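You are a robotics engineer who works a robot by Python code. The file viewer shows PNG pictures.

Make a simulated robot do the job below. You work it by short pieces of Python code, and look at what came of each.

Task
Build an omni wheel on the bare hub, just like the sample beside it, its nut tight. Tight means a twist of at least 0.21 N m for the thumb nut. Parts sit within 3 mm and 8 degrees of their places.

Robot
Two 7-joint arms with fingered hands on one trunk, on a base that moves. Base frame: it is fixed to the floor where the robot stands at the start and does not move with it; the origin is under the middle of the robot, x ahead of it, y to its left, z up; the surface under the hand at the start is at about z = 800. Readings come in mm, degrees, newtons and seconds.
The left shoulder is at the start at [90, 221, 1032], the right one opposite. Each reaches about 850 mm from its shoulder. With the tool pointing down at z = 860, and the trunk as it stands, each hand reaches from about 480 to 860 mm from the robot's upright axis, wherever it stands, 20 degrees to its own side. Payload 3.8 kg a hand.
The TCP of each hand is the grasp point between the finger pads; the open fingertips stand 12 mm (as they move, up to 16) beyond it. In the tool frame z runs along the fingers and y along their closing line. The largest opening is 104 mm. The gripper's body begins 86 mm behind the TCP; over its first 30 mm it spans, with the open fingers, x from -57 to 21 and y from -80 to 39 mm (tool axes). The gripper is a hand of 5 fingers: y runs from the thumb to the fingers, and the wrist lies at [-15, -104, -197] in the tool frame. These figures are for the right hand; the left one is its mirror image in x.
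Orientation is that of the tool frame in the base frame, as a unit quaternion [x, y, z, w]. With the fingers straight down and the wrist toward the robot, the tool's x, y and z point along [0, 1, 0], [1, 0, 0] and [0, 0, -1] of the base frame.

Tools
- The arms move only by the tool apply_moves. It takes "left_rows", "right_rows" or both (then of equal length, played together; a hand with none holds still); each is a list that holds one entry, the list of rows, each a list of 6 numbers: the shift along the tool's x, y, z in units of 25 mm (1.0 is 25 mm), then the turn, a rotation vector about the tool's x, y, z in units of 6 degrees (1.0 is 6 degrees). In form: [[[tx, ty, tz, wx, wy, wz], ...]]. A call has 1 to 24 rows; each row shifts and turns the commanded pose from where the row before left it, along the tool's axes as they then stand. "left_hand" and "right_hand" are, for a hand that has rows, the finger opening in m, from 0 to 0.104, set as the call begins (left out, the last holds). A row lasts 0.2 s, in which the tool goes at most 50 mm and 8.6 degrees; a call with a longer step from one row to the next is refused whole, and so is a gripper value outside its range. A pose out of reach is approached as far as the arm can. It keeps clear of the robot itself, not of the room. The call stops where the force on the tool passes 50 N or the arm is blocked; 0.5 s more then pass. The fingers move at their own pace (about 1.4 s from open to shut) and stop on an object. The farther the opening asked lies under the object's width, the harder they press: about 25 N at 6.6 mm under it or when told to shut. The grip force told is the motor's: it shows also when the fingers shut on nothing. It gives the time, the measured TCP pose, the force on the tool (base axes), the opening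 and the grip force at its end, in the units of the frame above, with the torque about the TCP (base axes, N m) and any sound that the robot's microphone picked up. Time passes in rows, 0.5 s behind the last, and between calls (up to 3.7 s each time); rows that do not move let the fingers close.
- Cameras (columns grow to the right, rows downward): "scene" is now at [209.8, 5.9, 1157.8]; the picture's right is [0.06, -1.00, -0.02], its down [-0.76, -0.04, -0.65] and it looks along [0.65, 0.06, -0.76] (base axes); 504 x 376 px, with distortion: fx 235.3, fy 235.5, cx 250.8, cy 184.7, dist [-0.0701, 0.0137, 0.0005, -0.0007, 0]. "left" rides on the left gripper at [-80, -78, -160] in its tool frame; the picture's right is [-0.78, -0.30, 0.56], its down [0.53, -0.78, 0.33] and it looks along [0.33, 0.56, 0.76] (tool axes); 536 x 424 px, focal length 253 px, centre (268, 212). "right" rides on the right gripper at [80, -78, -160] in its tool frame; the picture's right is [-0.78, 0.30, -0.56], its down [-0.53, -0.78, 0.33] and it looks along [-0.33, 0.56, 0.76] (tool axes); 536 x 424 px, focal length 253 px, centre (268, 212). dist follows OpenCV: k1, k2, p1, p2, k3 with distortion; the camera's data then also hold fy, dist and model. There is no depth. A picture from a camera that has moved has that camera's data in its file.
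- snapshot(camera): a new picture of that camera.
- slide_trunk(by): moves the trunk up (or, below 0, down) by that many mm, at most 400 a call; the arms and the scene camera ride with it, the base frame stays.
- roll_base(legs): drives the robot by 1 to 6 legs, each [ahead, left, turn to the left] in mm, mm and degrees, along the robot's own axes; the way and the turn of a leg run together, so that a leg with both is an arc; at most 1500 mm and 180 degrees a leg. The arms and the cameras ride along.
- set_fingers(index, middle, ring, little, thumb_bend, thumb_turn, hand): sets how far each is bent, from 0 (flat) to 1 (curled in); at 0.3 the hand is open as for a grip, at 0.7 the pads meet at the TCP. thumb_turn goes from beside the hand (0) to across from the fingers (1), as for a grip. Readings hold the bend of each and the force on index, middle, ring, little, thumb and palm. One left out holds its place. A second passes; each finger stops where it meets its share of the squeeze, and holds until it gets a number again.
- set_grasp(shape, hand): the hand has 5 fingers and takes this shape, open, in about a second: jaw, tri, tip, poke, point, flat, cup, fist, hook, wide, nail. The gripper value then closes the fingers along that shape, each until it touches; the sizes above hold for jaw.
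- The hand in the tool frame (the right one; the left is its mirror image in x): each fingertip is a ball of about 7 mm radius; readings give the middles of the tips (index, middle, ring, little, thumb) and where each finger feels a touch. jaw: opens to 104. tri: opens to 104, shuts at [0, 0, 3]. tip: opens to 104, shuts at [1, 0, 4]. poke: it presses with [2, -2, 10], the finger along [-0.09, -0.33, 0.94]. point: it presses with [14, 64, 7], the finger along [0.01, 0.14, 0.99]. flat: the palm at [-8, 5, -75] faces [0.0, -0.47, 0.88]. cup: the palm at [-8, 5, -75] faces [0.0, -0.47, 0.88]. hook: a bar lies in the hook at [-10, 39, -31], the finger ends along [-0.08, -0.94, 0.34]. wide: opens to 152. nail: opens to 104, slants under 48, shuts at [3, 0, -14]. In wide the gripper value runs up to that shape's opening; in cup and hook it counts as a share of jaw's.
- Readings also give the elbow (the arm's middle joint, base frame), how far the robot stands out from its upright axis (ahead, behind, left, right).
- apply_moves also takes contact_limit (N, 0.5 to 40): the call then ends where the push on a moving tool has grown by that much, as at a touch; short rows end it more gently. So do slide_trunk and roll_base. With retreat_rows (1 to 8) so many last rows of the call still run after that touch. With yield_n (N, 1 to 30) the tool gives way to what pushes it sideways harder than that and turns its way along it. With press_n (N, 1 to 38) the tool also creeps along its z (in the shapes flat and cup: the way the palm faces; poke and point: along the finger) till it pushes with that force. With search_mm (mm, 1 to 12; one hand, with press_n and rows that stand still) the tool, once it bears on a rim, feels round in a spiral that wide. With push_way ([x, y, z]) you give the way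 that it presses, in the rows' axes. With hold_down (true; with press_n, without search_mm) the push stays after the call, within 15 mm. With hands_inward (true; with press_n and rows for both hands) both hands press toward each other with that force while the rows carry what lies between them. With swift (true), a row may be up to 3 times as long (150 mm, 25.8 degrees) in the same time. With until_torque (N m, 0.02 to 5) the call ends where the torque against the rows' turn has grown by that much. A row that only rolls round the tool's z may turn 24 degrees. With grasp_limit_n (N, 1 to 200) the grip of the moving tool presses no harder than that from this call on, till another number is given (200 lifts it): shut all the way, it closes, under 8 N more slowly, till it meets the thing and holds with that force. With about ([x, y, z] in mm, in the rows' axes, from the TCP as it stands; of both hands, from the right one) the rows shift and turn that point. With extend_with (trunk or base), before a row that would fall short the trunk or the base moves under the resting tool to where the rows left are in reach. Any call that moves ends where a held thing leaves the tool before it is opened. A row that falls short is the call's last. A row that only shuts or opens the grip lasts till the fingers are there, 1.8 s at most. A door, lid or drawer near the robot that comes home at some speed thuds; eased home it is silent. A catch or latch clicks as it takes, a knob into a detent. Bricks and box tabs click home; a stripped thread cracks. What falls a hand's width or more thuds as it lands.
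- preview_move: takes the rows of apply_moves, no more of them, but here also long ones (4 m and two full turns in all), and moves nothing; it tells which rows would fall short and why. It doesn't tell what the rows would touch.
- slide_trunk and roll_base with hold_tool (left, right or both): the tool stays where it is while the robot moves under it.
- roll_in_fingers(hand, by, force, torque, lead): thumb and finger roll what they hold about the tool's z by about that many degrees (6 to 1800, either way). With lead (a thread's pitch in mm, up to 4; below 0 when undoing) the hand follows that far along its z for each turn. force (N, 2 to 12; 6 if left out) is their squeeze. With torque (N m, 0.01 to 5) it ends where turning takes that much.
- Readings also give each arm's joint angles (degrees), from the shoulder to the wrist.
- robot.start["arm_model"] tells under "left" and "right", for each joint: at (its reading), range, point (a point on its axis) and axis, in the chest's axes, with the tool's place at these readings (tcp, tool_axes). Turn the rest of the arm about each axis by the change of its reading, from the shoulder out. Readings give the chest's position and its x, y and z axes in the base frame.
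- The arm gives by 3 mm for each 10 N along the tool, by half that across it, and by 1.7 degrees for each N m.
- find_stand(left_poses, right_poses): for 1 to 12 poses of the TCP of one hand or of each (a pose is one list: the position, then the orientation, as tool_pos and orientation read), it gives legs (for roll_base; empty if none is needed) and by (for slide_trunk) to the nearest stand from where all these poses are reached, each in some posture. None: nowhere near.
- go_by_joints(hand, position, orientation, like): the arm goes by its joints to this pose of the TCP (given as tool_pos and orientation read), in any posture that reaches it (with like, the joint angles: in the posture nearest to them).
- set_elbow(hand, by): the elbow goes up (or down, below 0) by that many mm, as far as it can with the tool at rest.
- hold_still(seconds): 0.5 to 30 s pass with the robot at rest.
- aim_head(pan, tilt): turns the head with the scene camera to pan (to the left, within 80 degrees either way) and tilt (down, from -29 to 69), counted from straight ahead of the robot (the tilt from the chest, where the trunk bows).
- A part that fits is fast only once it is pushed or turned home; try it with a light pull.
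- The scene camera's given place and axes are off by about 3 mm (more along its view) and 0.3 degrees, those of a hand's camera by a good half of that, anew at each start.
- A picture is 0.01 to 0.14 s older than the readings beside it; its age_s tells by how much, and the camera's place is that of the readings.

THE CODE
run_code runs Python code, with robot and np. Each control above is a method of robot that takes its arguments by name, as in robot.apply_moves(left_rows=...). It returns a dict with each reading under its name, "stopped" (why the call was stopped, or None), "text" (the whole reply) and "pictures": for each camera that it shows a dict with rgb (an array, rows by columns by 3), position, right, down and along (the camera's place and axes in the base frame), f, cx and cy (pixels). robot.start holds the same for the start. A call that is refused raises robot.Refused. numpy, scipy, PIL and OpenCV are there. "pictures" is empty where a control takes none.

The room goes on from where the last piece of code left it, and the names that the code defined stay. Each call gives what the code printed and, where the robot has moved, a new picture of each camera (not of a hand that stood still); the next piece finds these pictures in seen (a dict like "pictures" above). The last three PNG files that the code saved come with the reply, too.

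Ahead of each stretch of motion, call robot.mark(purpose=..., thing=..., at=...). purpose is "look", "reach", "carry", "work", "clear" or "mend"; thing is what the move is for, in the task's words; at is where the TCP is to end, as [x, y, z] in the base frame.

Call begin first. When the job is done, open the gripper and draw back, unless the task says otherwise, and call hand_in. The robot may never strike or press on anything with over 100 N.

Request:
begin()

```text
The code runs in /workdir/runs/start0.
t: 0.0
left_tool_pos: [521.8, 281.9, 1087.8]
left_orientation: [0.707, 0.707, 0.0, -0.001]
left_force: [-0.1, -0.2, 0.2]
left_moment: [-0.01, -0.01, -0.01]
left_finger_gap: 103.8
left_grasp_force: 0.0
left_shape: jaw
left_bend: [0.3, 0.3, 0.3, 0.3, 0.3, 0.97]
left_finger forces: [0.0, 0.1, 0.0, 0.1, 0.1, 0.1]
left_fingertips: [[-5.2, 57.5, 3.2], [10.4, 58.8, 4.0], [27.6, 59.9, 0.5], [42.2, 57.4, -19.3], [0.6, -58.7, 1.8]]
left_joint angles: [96.1, 52.0, -29.0, 106.0, 67.3, -115.2, 33.9]
left_elbow: [282.5, 441.3, 1025.1]
right_tool_pos: [468.8, -167.2, 1112.2]
right_orientation: [0.707, 0.707, 0.0, -0.001]
right_force: [0.8, 1.0, 0.0]
right_moment: [0.04, 0.0, 0.0]
right_finger_gap: 103.5
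right_grasp_force: 0.2
right_shape: jaw
right_bend: [0.3, 0.3, 0.3, 0.3, 0.3, 0.97]
right_finger forces: [0.0, 0.0, 0.1, 0.1, 0.0, 0.0]
right_fingertips: [[6.5, 57.8, 3.2], [-11.6, 58.8, 4.6], [-27.9, 58.0, -0.6], [-42.5, 57.2, -19.7], [0.7, -58.9, 1.6]]
right_joint angles: [117.4, 47.0, -49.9, 113.2, -99.1, 115.1, -122.1]
right_elbow: [297.1, -419.3, 1095.1]
trunk travel left (down, up): [-125.0, 331.0]
robot x, y, heading: [0.9, 0.5, 0.2]
stands out: [598.0, 316.0, 522.0, 497.0]
chest position: [52.7, 0.6, 1043.0]
chest axes: [[0.9593, 0.0, -0.2826], [0.0, 1.0, 0.0], [0.2826, 0.0, 0.9593]]
head pan, tilt: [3.8, 33.2]
at 0 s; pictures: scene, right, left
```

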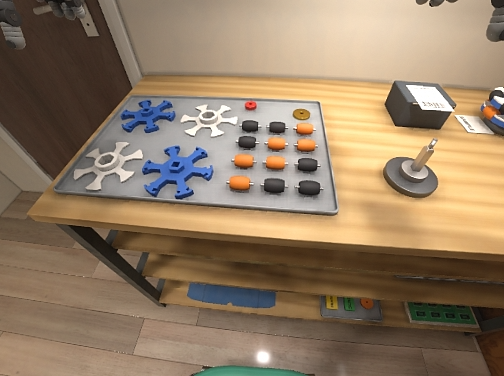

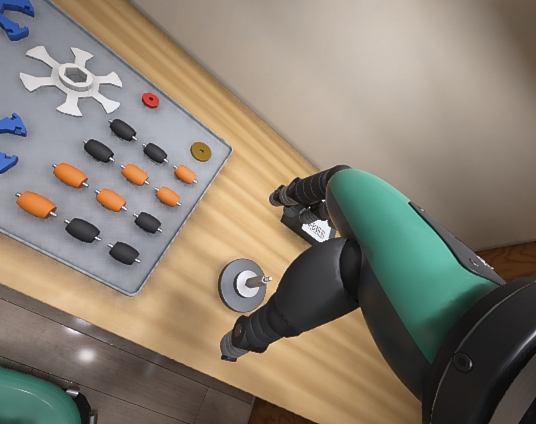

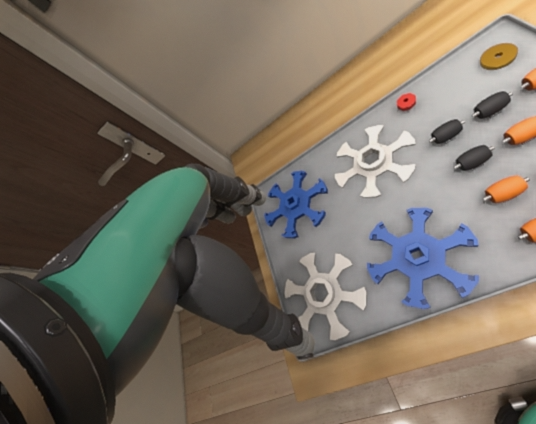

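```python
import cv2, os
from PIL import Image
print(robot.start.keys())
for k,p in robot.start['pictures'].items():
    print(k,{a:(b if a!='rgb' else b.shape) for a,b in p.items()})
print(robot.start['arm_model'])
def save(img,name,s=1,box=None):
    if box is not None:
        x0,y0,x1,y1=box; img=img[y0:y1,x0:x1]
    img=cv2.resize(np.ascontiguousarray(img),None,fx=s,fy=s,interpolation=cv2.INTER_CUBIC)
    Image.fromarray(img).save(name)
P0=robot.start['pictures']
save(P0['scene']['rgb'],'a.png',3,(20,60,504,260))
save(P0['right']['rgb'],'b.png',3,(0,0,360,340))
save(P0['left']['rgb'],'c.png',3,(230,0,536,360))
print([m for m in dir(robot) if not m.startswith('_')])
```

```text
dict_keys(['stopped', 'text', 't', 'left_tool_pos', 'left_orientation', 'left_force', 'left_moment', 'left_finger_gap', 'left_grasp_force', 'left_shape', 'left_bend', 'left_finger forces', 'left_fingertips', 'left_joint angles', 'left_elbow', 'right_tool_pos', 'right_orientation', 'right_force', 'right_moment', 'right_finger_gap', 'right_grasp_force', 'right_shape', 'right_bend', 'right_finger forces', 'right_fingertips', 'right_joint angles', 'right_elbow', 'trunk travel left (down, up)', 'robot x, y, heading', 'stands out', 'chest position', 'chest axes', 'head pan, tilt', 'pictures', 'arm_model'])
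scene {'position': array([ 209.8,    5.9, 1157.8]), 'right': array([ 0.0638, -0.9978, -0.0188]), 'down': array([-0.7609, -0.0365, -0.6478]), 'along': array([ 0.6457,  0.0556, -0.7615]), 'f': 235.3, 'cx': 250.8, 'cy': 184.7, 'fy': 235.5, 'dist': array([-0.0701,  0.0137,  0.0005, -0.0007,  0.    ]), 'model': 'radial', 'age_s': 0.037, 'rgb': (376, 504, 3)}
right {'position': array([ 390.7,  -86. , 1273.1]), 'right': array([ 0.2962, -0.7759,  0.557 ]), 'down': array([-0.7767, -0.5351, -0.3323]), 'along': array([ 0.5559, -0.3342, -0.7611]), 'f': 252.9, 'cx': 268.0, 'cy': 212.0, 'age_s': 0.019, 'rgb': (424, 536, 3)}
left {'position': array([ 444.9,  203.3, 1248.2]), 'right': array([-0.2961, -0.7753, -0.558 ]), 'down': array([-0.7769,  0.5352, -0.3315]), 'along': array([ 0.5556,  0.3353, -0.7608]), 'f': 252.9, 'cx': 268.0, 'cy': 212.0, 'age_s': 0.036, 'rgb': (424, 536, 3)}
{'left': {'at': [96.06, 51.95, -29.01, 106.03, 67.25, -115.17, 33.88], 'range': [[-66.0, 170.0], [-23.0, 147.0], [-147.0, 147.0], [2.0, 144.0], [-164.0, 164.0], [-115.0, 115.0], [-172.0, 172.0]], 'point': [[39.6, 152.0, 0.2], [39.6, 221.1, 0.2], [93.3, 290.1, 5.9], [227.1, 442.2, 46.2], [258.0, 409.2, 145.4], [281.8, 296.6, 336.4], [326.0, 296.6, 303.6]], 'axis': [[0.0, -1.0, 0.0], [-0.1058, 0.0, 0.9944], [-0.6128, -0.7875, -0.0652], [0.7362, -0.539, -0.4093], [-0.1068, 0.5047, -0.8566], [-0.3317, -0.8303, -0.4479], [-0.8029, -0.0008, 0.5961]], 'slides': [False, False, False, False, False, False, False], 'tcp': [437.8, 281.8, 176.7], 'tool_axes': [[-0.0007, 1.0, 0.0004], [0.9593, 0.0006, 0.2825], [0.2825, 0.0006, -0.9593]]}, 'right': {'at': [117.4, 47.02, -49.86, 113.16, -99.07, 115.15, -122.08], 'range': [[-66.0, 170.0], [-23.0, 147.0], [-147.0, 147.0], [2.0, 144.0], [-164.0, 164.0], [-115.0, 115.0], [-172.0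, 172.0]], 'point': [[39.6, -152.1, 0.2], [39.6, -221.1, 0.2], [92.6, -285.2, 27.7], [222.2, -419.3, 116.4], [235.3, -352.7, 201.7], [223.2, -181.6, 344.3], [267.3, -181.6, 311.5]], 'axis': [[0.0, -1.0, 0.0], [0.4604, 0.0, -0.8877], [0.6052, -0.7315, 0.3139], [-0.7706, -0.4395, 0.4615], [-0.0544, 0.7669, 0.6394], [-0.5055, 0.5311, -0.68], [0.8026, 0.0002, -0.5965]], 'slides': [False, False, False, False, False, False, False], 'tcp': [379.0, -166.6, 184.5], 'tool_axes': [[-0.0002, 1.0, 0.0001], [0.9594, 0.0002, 0.282], [0.282, 0.0002, -0.9594]]}}
['Refused', 'start']
at 0 s; pictures: a.png, b.png, c.png
```

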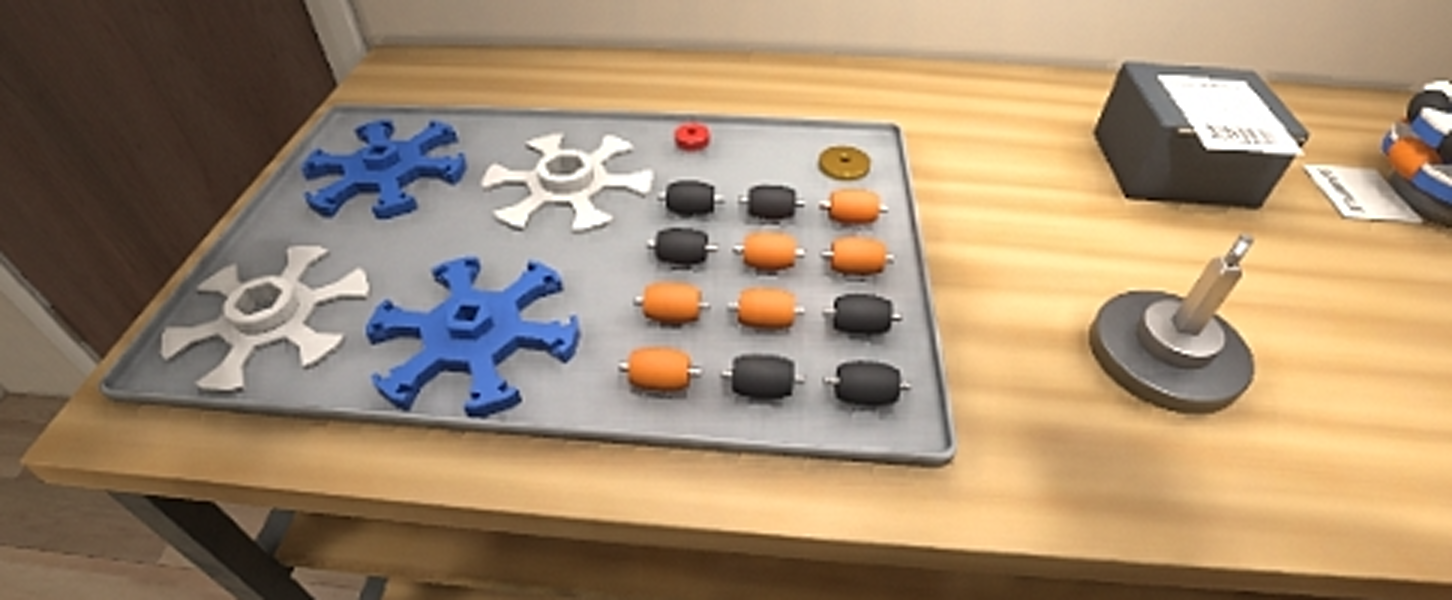

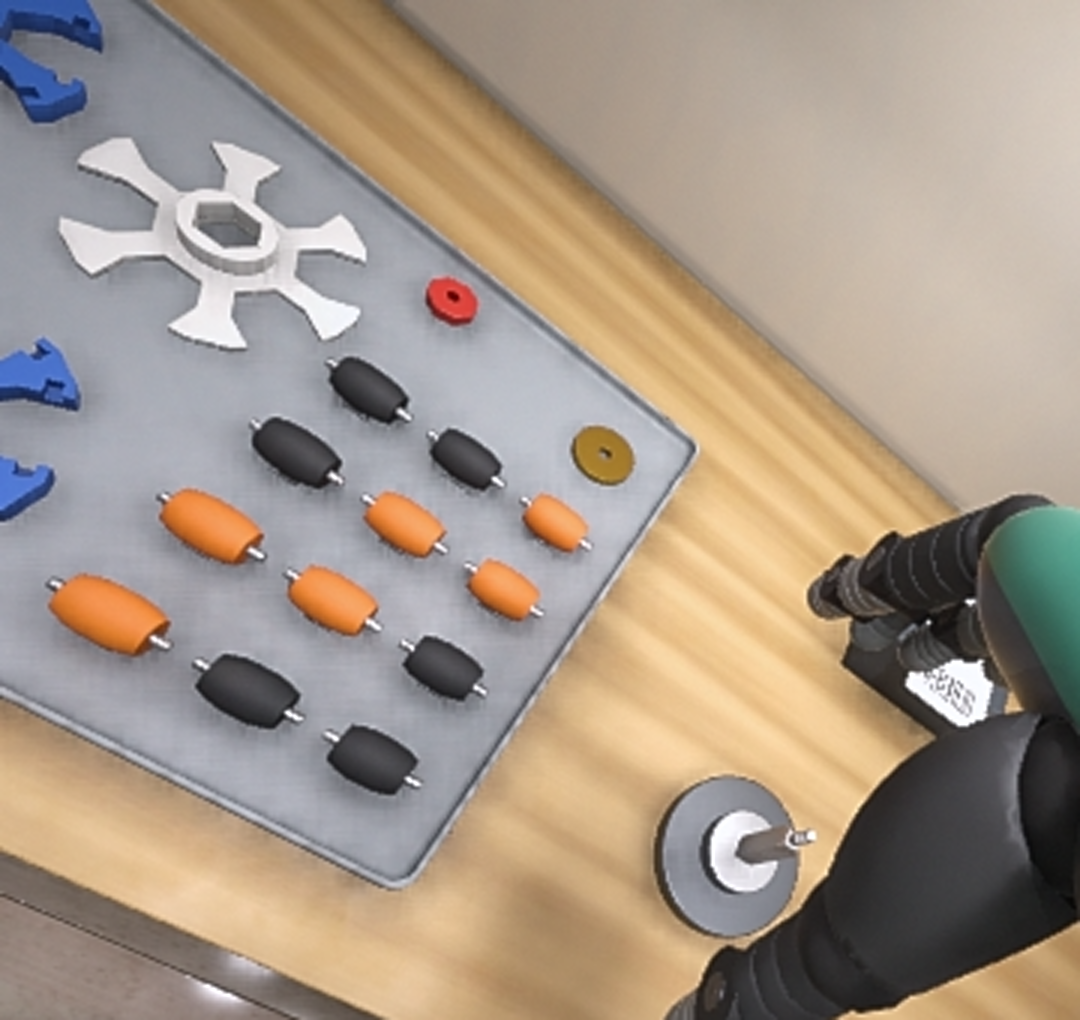

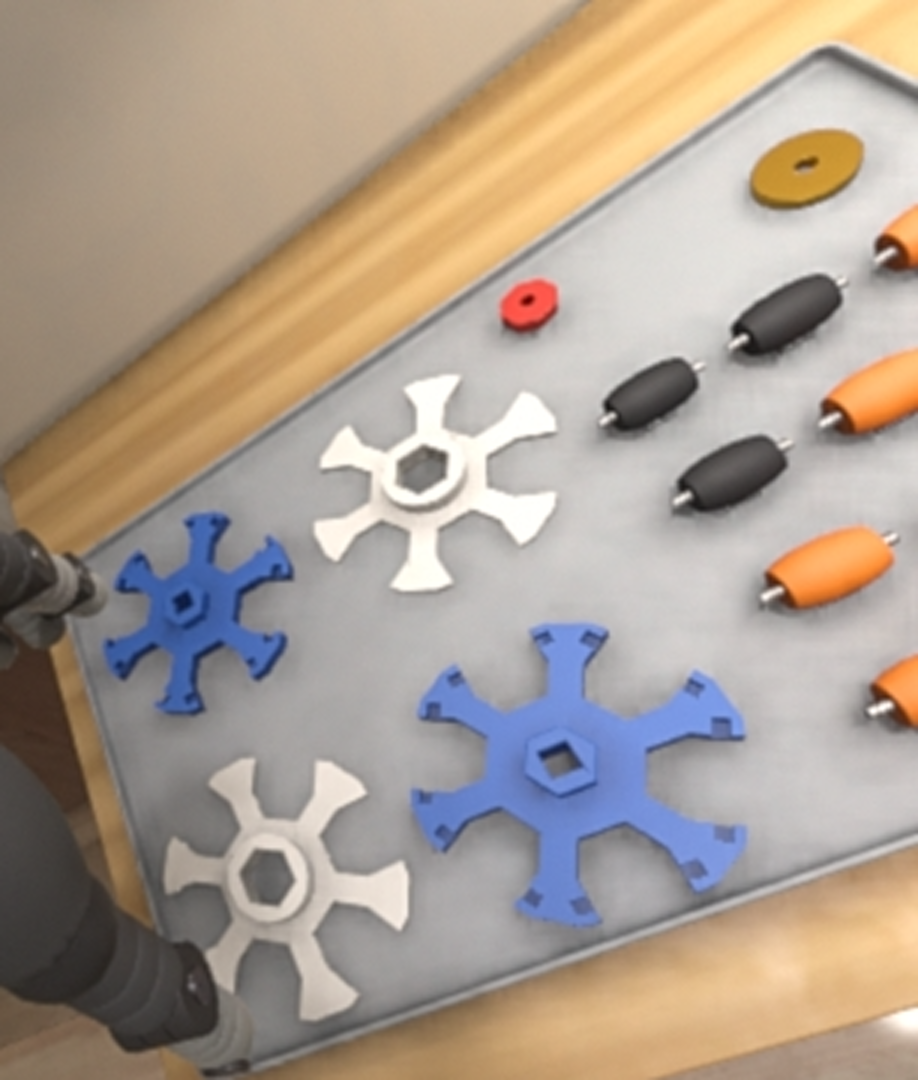

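```python
robot.mark(purpose="look", thing="sample wheel", at=[468.8,-167.2,1112.2])
r=robot.aim_head(pan=-42,tilt=30)
print(r['text'])
print(r['pictures'].keys())
r=robot.snapshot(camera='scene')
S1=r['pictures']['scene']
print({a:b for a,b in S1.items() if a!='rgb'})
save(S1['rgb'],'a.png',5,(140,90,400,280))
```

```text
t: 1.5
left_tool_pos: [521.8, 281.9, 1087.8]
left_orientation: [0.707, 0.707, 0.0, -0.001]
left_force: [0.4, -0.4, 0.5]
left_moment: [-0.03, 0.02, -0.01]
left_finger_gap: 103.8
left_grasp_force: 0.1
left_shape: jaw
left_bend: [0.3, 0.3, 0.3, 0.3, 0.3, 0.97]
left_finger forces: [0.1, 0.0, 0.1, 0.0, 0.0, 0.0]
left_fingertips: [[-5.2, 57.5, 3.2], [10.4, 58.8, 4.0], [27.6, 59.9, 0.5], [42.2, 57.4, -19.3], [0.6, -58.7, 1.8]]
left_joint angles: [96.1, 52.0, -29.0, 106.0, 67.3, -115.2, 33.9]
left_elbow: [282.5, 441.3, 1025.1]
right_tool_pos: [468.8, -167.2, 1112.2]
right_orientation: [0.707, 0.707, 0.0, 0.0]
right_force: [-0.6, 0.3, -0.2]
right_moment: [0.0, 0.02, -0.03]
right_finger_gap: 103.5
right_grasp_force: 0.0
right_shape: jaw
right_bend: [0.3, 0.3, 0.3, 0.3, 0.3, 0.97]
right_finger forces: [0.1, 0.0, 0.0, 0.0, 0.0, 0.1]
right_fingertips: [[6.5, 57.8, 3.2], [-11.6, 58.8, 4.6], [-27.9, 58.0, -0.6], [-42.5, 57.2, -19.7], [0.7, -58.9, 1.6]]
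right_joint angles: [117.4, 47.0, -49.9, 113.2, -99.1, 115.1, -122.1]
right_elbow: [297.1, -419.3, 1095.1]
trunk travel left (down, up): [-125.0, 331.0]
robot x, y, heading: [0.9, 0.5, 0.2]
stands out: [598.0, 316.0, 522.0, 497.0]
chest position: [52.7, 0.6, 1043.0]
chest axes: [[0.9593, 0.0, -0.2825], [0.0, 1.0, 0.0], [0.2825, 0.0, 0.9593]]
head pan, tilt: [-41.9, 29.9]
dict_keys([])
{'position': array([ 190.7,  -60.3, 1168.9]), 'right': array([-0.64  , -0.7449,  0.1885]), 'down': array([-0.6013,  0.3328, -0.7264]), 'along': array([ 0.4784, -0.5783, -0.6609]), 'f': 235.3, 'cx': 250.8, 'cy': 184.7, 'fy': 235.5, 'dist': array([-0.0701,  0.0137,  0.0005, -0.0007,  0.    ]), 'model': 'radial', 'age_s': 0.034}
at 2 s; pictures: scene, a.png
```

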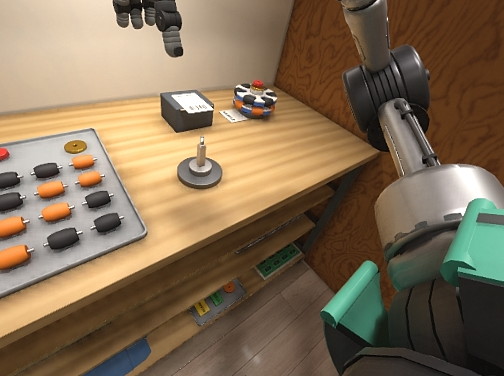

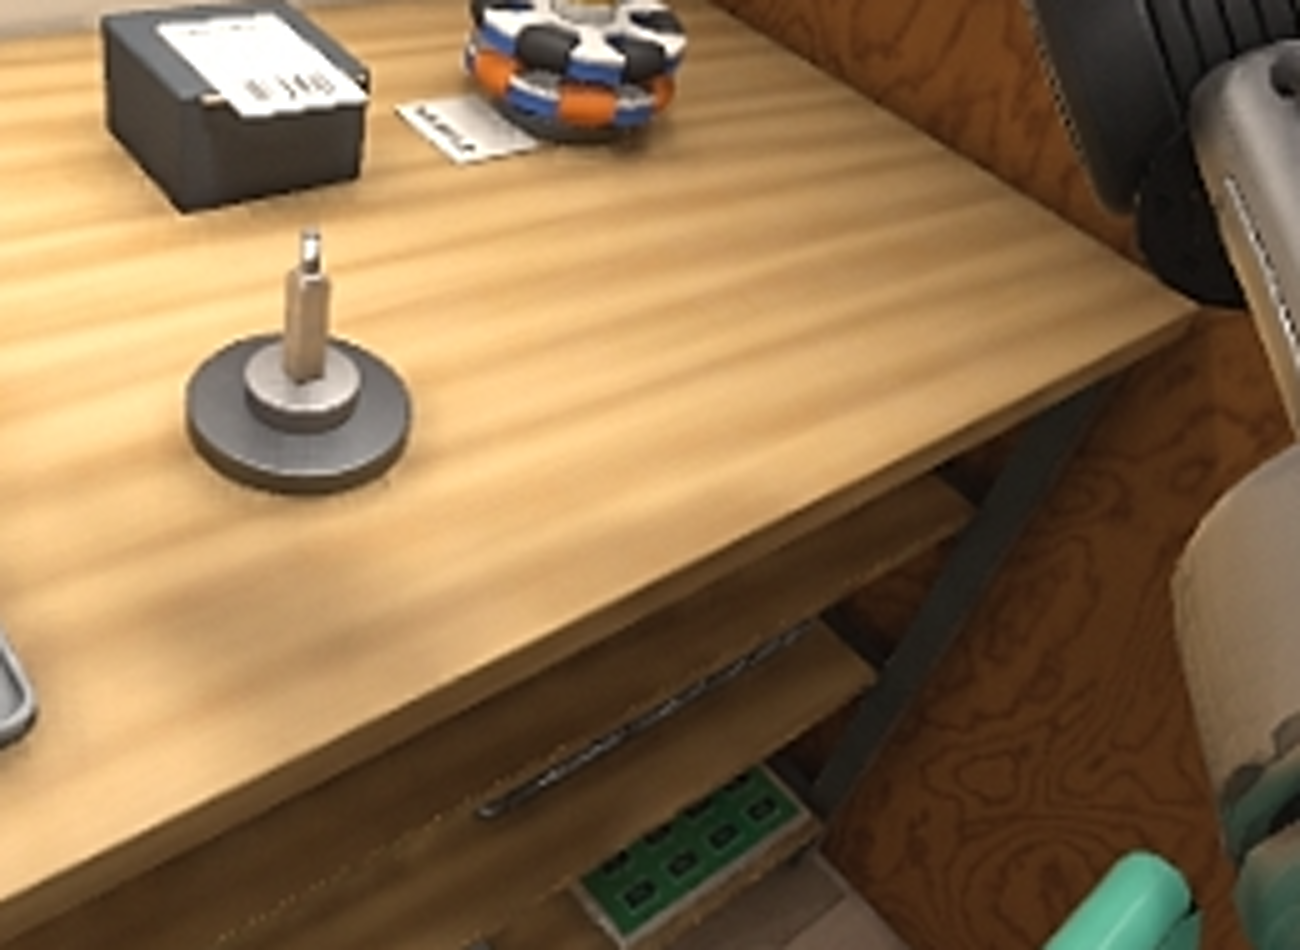

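```python
def snap(cam,n=1):
    ps=[robot.snapshot(camera=cam)['pictures'][cam] for i in range(n)]
    p=dict(ps[-1]); p['rgb']=np.mean([q['rgb'].astype(float) for q in ps],0).round().astype(np.uint8)
    return p
S1=snap('scene',6)
R0=snap('right',4); L0=snap('left',4)
save(S1['rgb'],'a.png',14,(215,68,290,130))
save(S1['rgb'],'b.png',14,(168,128,232,195))
save(R0['rgb'],'c.png',12,(205,245,290,320))
```

```text
at 2 s; pictures: a.png, b.png, c.png
```

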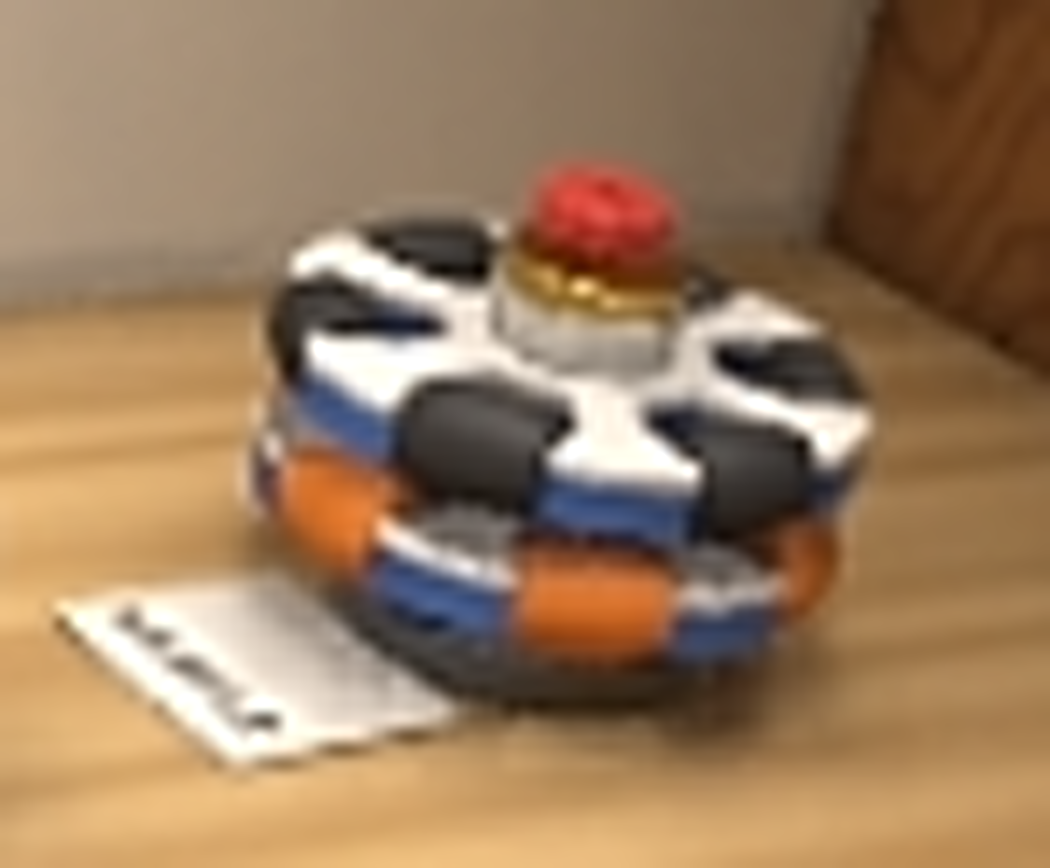

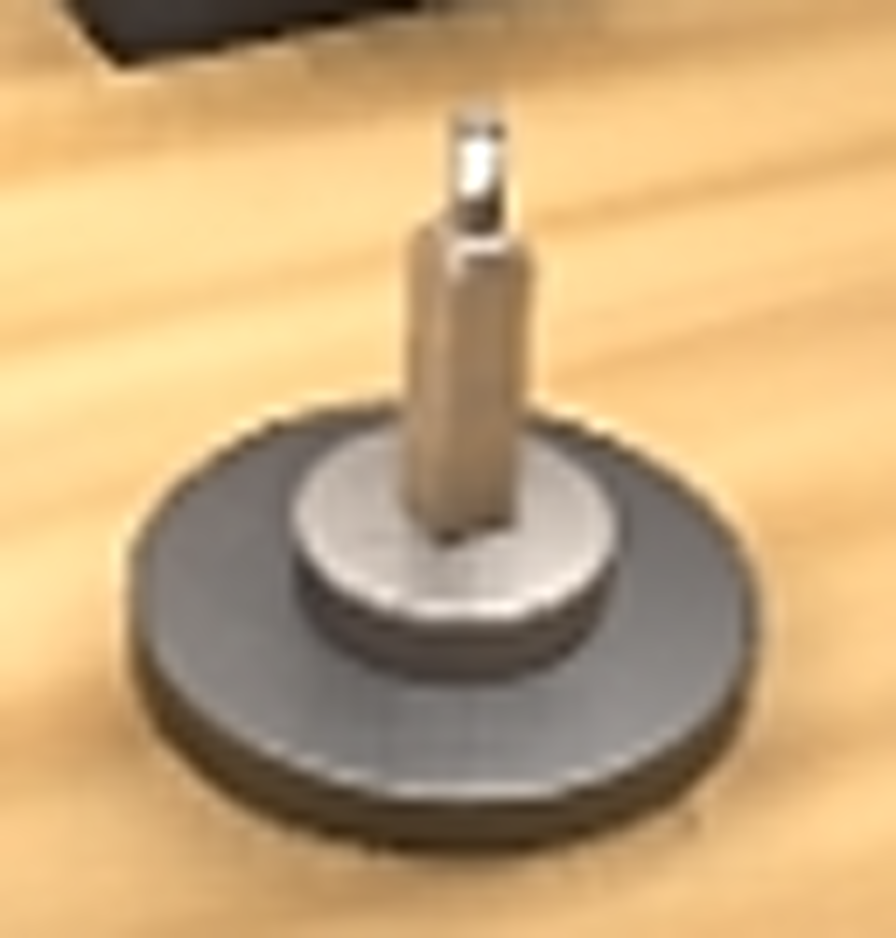

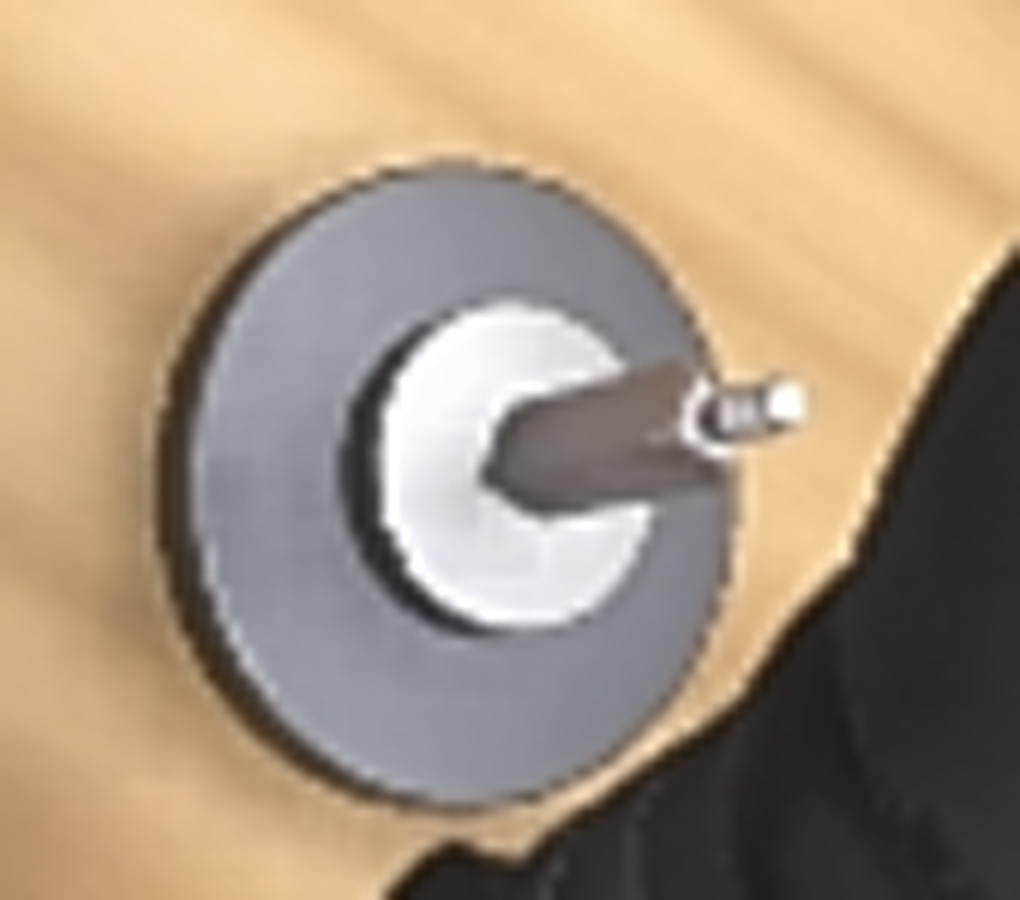

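```python
from scipy.spatial.transform import Rotation as Rot
from scipy.optimize import least_squares
def proj(p,X):
    X=np.asarray(X,float); d=X-p['position']
    z=d@p['along']; x=d@p['right']/z; y=d@p['down']/z
    if 'dist' in p:
        k1,k2,p1,p2,k3=p['dist']; r2=x*x+y*y; rad=1+k1*r2+k2*r2**2+k3*r2**3
        x,y=x*rad+2*p1*x*y+p2*(r2+2*x*x), y*rad+p1*(r2+2*y*y)+2*p2*x*y
    return np.stack([p['f']*x+p['cx'],p.get('fy',p['f'])*y+p['cy']],-1)
def ray(p,uv):
    x=(uv[0]-p['cx'])/p['f']; y=(uv[1]-p['cy'])/p.get('fy',p['f'])
    if 'dist' in p:
        x0,y0=x,y;k1,k2,p1,p2,k3=p['dist']
        for i in range(20):
            r2=x*x+y*y; rad=1+k1*r2+k2*r2**2+k3*r2**3
            x,y=(x0-2*p1*x*y-p2*(r2+2*x*x))/rad,(y0-p1*(r2+2*y*y)-2*p2*x*y)/rad
    d=x*p['right']+y*p['down']+p['along']; return d/np.linalg.norm(d)
def onz(p,uv,z):
    d=ray(p,uv); return p['position']+d*(z-p['position'][2])/d[2]
def tri(obs):
    A=np.zeros((3,3));b=np.zeros(3)
    for p,uv in obs:
        d=ray(p,uv);M=np.eye(3)-np.outer(d,d);A+=M;b+=M@p['position']
    X=np.linalg.solve(A,b)
    return X,[np.round(proj(p,X)-uv,2) for p,uv in obs]
def ortho(p,c,z,half,s,grid=None):
    # picture: up = +x, left = +y
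    hx,hy=half if hasattr(half,'__len__') else (half,half)
    xs=c[0]+hx-(np.arange(int(2*hx*s))+.5)/s; ys=c[1]+hy-(np.arange(int(2*hy*s))+.5)/s
    X,Y=np.meshgrid(xs,ys,indexing='ij')
    uv=proj(p,np.stack([X,Y,np.full_like(X,z)],-1)).astype(np.float32)
    im=cv2.remap(np.ascontiguousarray(p['rgb']),uv[...,0],uv[...,1],cv2.INTER_CUBIC)
    if grid:
        for x in np.arange(np.ceil((c[0]-hx)/grid)*grid,c[0]+hx,grid):
            v=int((c[0]+hx-x)*s); cv2.line(im,(0,v),(12,v),(0,255,0),1); cv2.putText(im,'%d'%x,(14,v+4),0,.4,(0,120,0),1)
            for y in np.arange(np.ceil((c[1]-hy)/grid)*grid,c[1]+hy,grid):
                u=int((c[1]+hy-y)*s); cv2.drawMarker(im,(u,v),(0,255,0),cv2.MARKER_CROSS,5,1)
        for y in np.arange(np.ceil((c[1]-hy)/grid)*grid,c[1]+hy,grid):
            u=int((c[1]+hy-y)*s); cv2.putText(im,'%d'%y,(u-12,12),0,.4,(0,120,0),1)
    return im
S0=P0['scene']
def blobs(p,lo,hi,amin=15):
    h=cv2.cvtColor(p['rgb'],cv2.COLOR_RGB2HSV)
    m=cv2.inRange(h,lo,hi); n,l,st,c=cv2.connectedComponentsWithStats(m)
    return [(np.round(c[i],2),st[i,4]) for i in range(1,n) if st[i,4]>=amin]
for nm,p in (('S0',S0),('R',R0),('L',L0),('S1',S1)):
    print(nm,'red',blobs(p,(0,170,120),(4,255,255)),blobs(p,(174,150,120),(180,255,255)))
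    print(nm,'orange',[b for b in blobs(p,(8,150,170),(14,255,255),40)])
print(tri([(S0,(250.3,104.8)),(R0,(150.3,99.8)),(L0,(406,101.3))]))
print(tri([(S0,(301.3,113.3)),(R0,(201,151)),(L0,(498.6,54.6)),(S1,(75.5,146))]))
print(tri([(S0,(175,165)),(L0,(417,253.5))]))
```

```text
S0 red [(array([250.43, 105.23]), np.int32(53))] []
S0 orange [(array([488.75, 111.56]), np.int32(88)), (array([304.12, 129.3 ]), np.int32(76)), (array([275.48, 143.87]), np.int32(85)), (array([306.06, 145.4 ]), np.int32(93)), (array([243.  , 159.84]), np.int32(146)), (array([274.53, 162.65]), np.int32(112)), (array([239.43, 181.84]), np.int32(189))]
R red [(array([150.33,  99.63]), np.int32(127))] []
R orange [(array([ 69.49, 174.3 ]), np.int32(421)), (array([133.54, 173.84]), np.int32(249)), (array([182.87, 174.5 ]), np.int32(119)), (array([167.45, 196.08]), np.int32(206)), (array([110.05, 199.31]), np.int32(337)), (array([ 35.46, 203.69]), np.int32(561))]
L red [(array([405.85, 101.3 ]), np.int32(177))] []
L orange [(array([531.7 ,  77.86]), np.int32(63)), (array([521.87, 131.56]), np.int32(337)), (array([506.85, 188.07]), np.int32(602)), (array([530.79, 228.08]), np.int32(161))]
S1 red [(array([257.75,  82.97]), np.int32(32)), (array([  3.13, 153.2 ]), np.int32(60))] []
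S1 orange [(array([257. , 110.5]), np.int32(40)), (array([ 82.41, 162.15]), np.int32(106)), (array([ 89.34, 178.73]), np.int32(142)), (array([ 49.35, 189.65]), np.int32(186)), (array([ 54.44, 212.09]), np.int32(228)), (array([ 10.19, 224.95]), np.int32(280)), (array([ 12.03, 255.01]), np.int32(378))]
(array([791.64123519,  51.65391692, 812.84065914]), [array([-0.26, -0.58]), array([0.42, 0.84]), array([-0.23,  0.44])])
(array([764.16771622, -88.45192956, 806.26405914]), [array([ 0.57, -0.2 ]), array([0.81, 1.05]), array([-0.63,  0.66]), array([-1.64,  0.01])])
(array([539.98111321, 190.01207622, 821.44527705]), [array([-0.35,  0.18]), array([ 0.24, -0.52])])
at 2 s; pictures: none, as the robot has not moved
```

```python
Image.fromarray(ortho(S0,(630,50),812,(220,380),1.8,50)).save('a.png')
Image.fromarray(ortho(L0,(630,220),812,(200,180),3,50)).save('b.png')
Image.fromarray(ortho(R0,(630,-100),812,(200,260),2.6,50)).save('c.png')
```

```text
at 2 s; pictures: a.png, b.png, c.png
```

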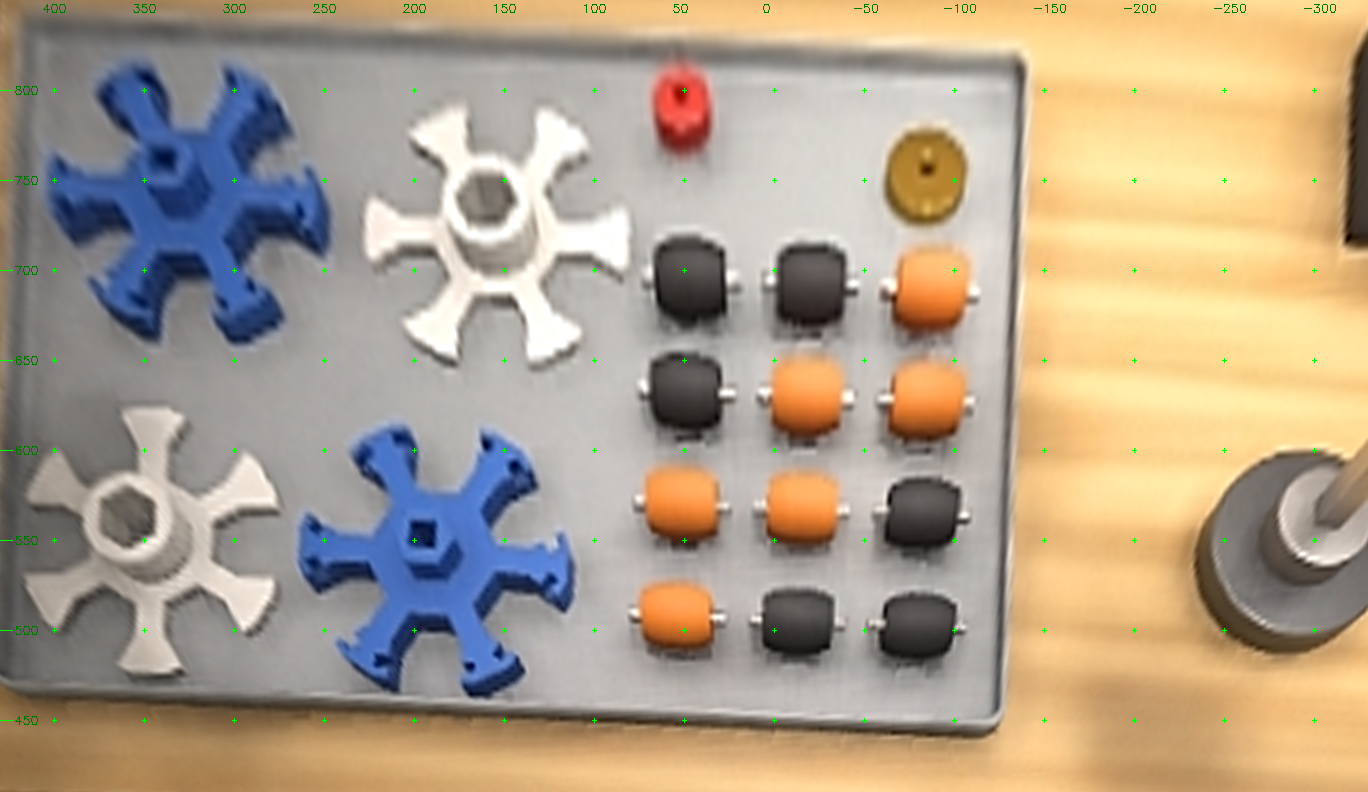

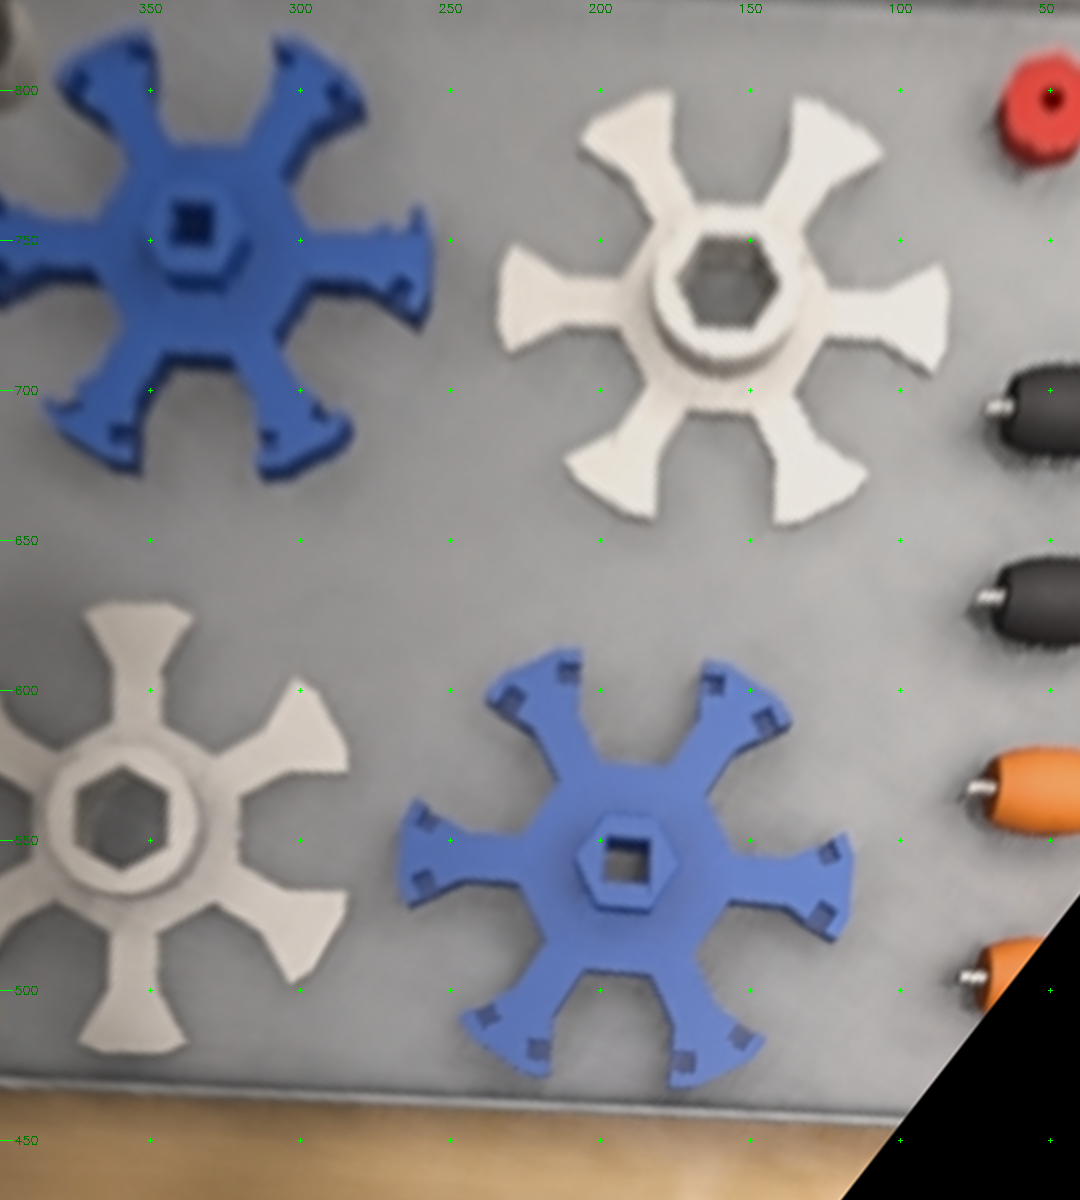

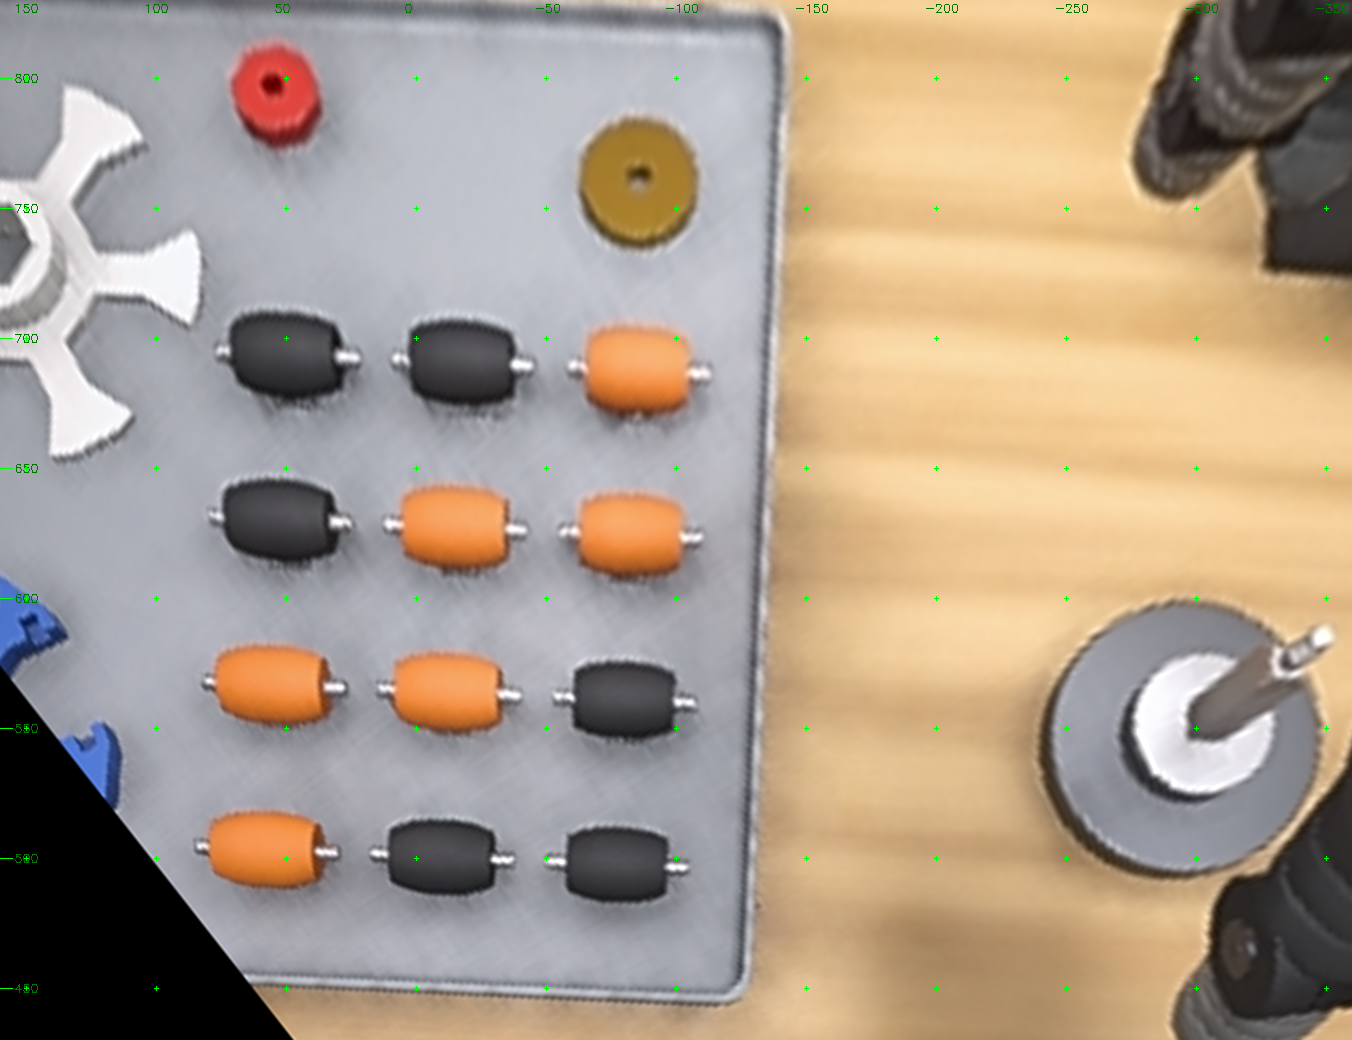

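```python
Image.fromarray(ortho(L0,(541,190),813,(85,85),6,10)).save('a.png')
Image.fromarray(ortho(S0,(541,190),813,(85,85),6,10)).save('b.png')
save(S0['rgb'],'c.png',8,(60,90,245,205))
```

```text
at 2 s; pictures: a.png, b.png, c.png
```

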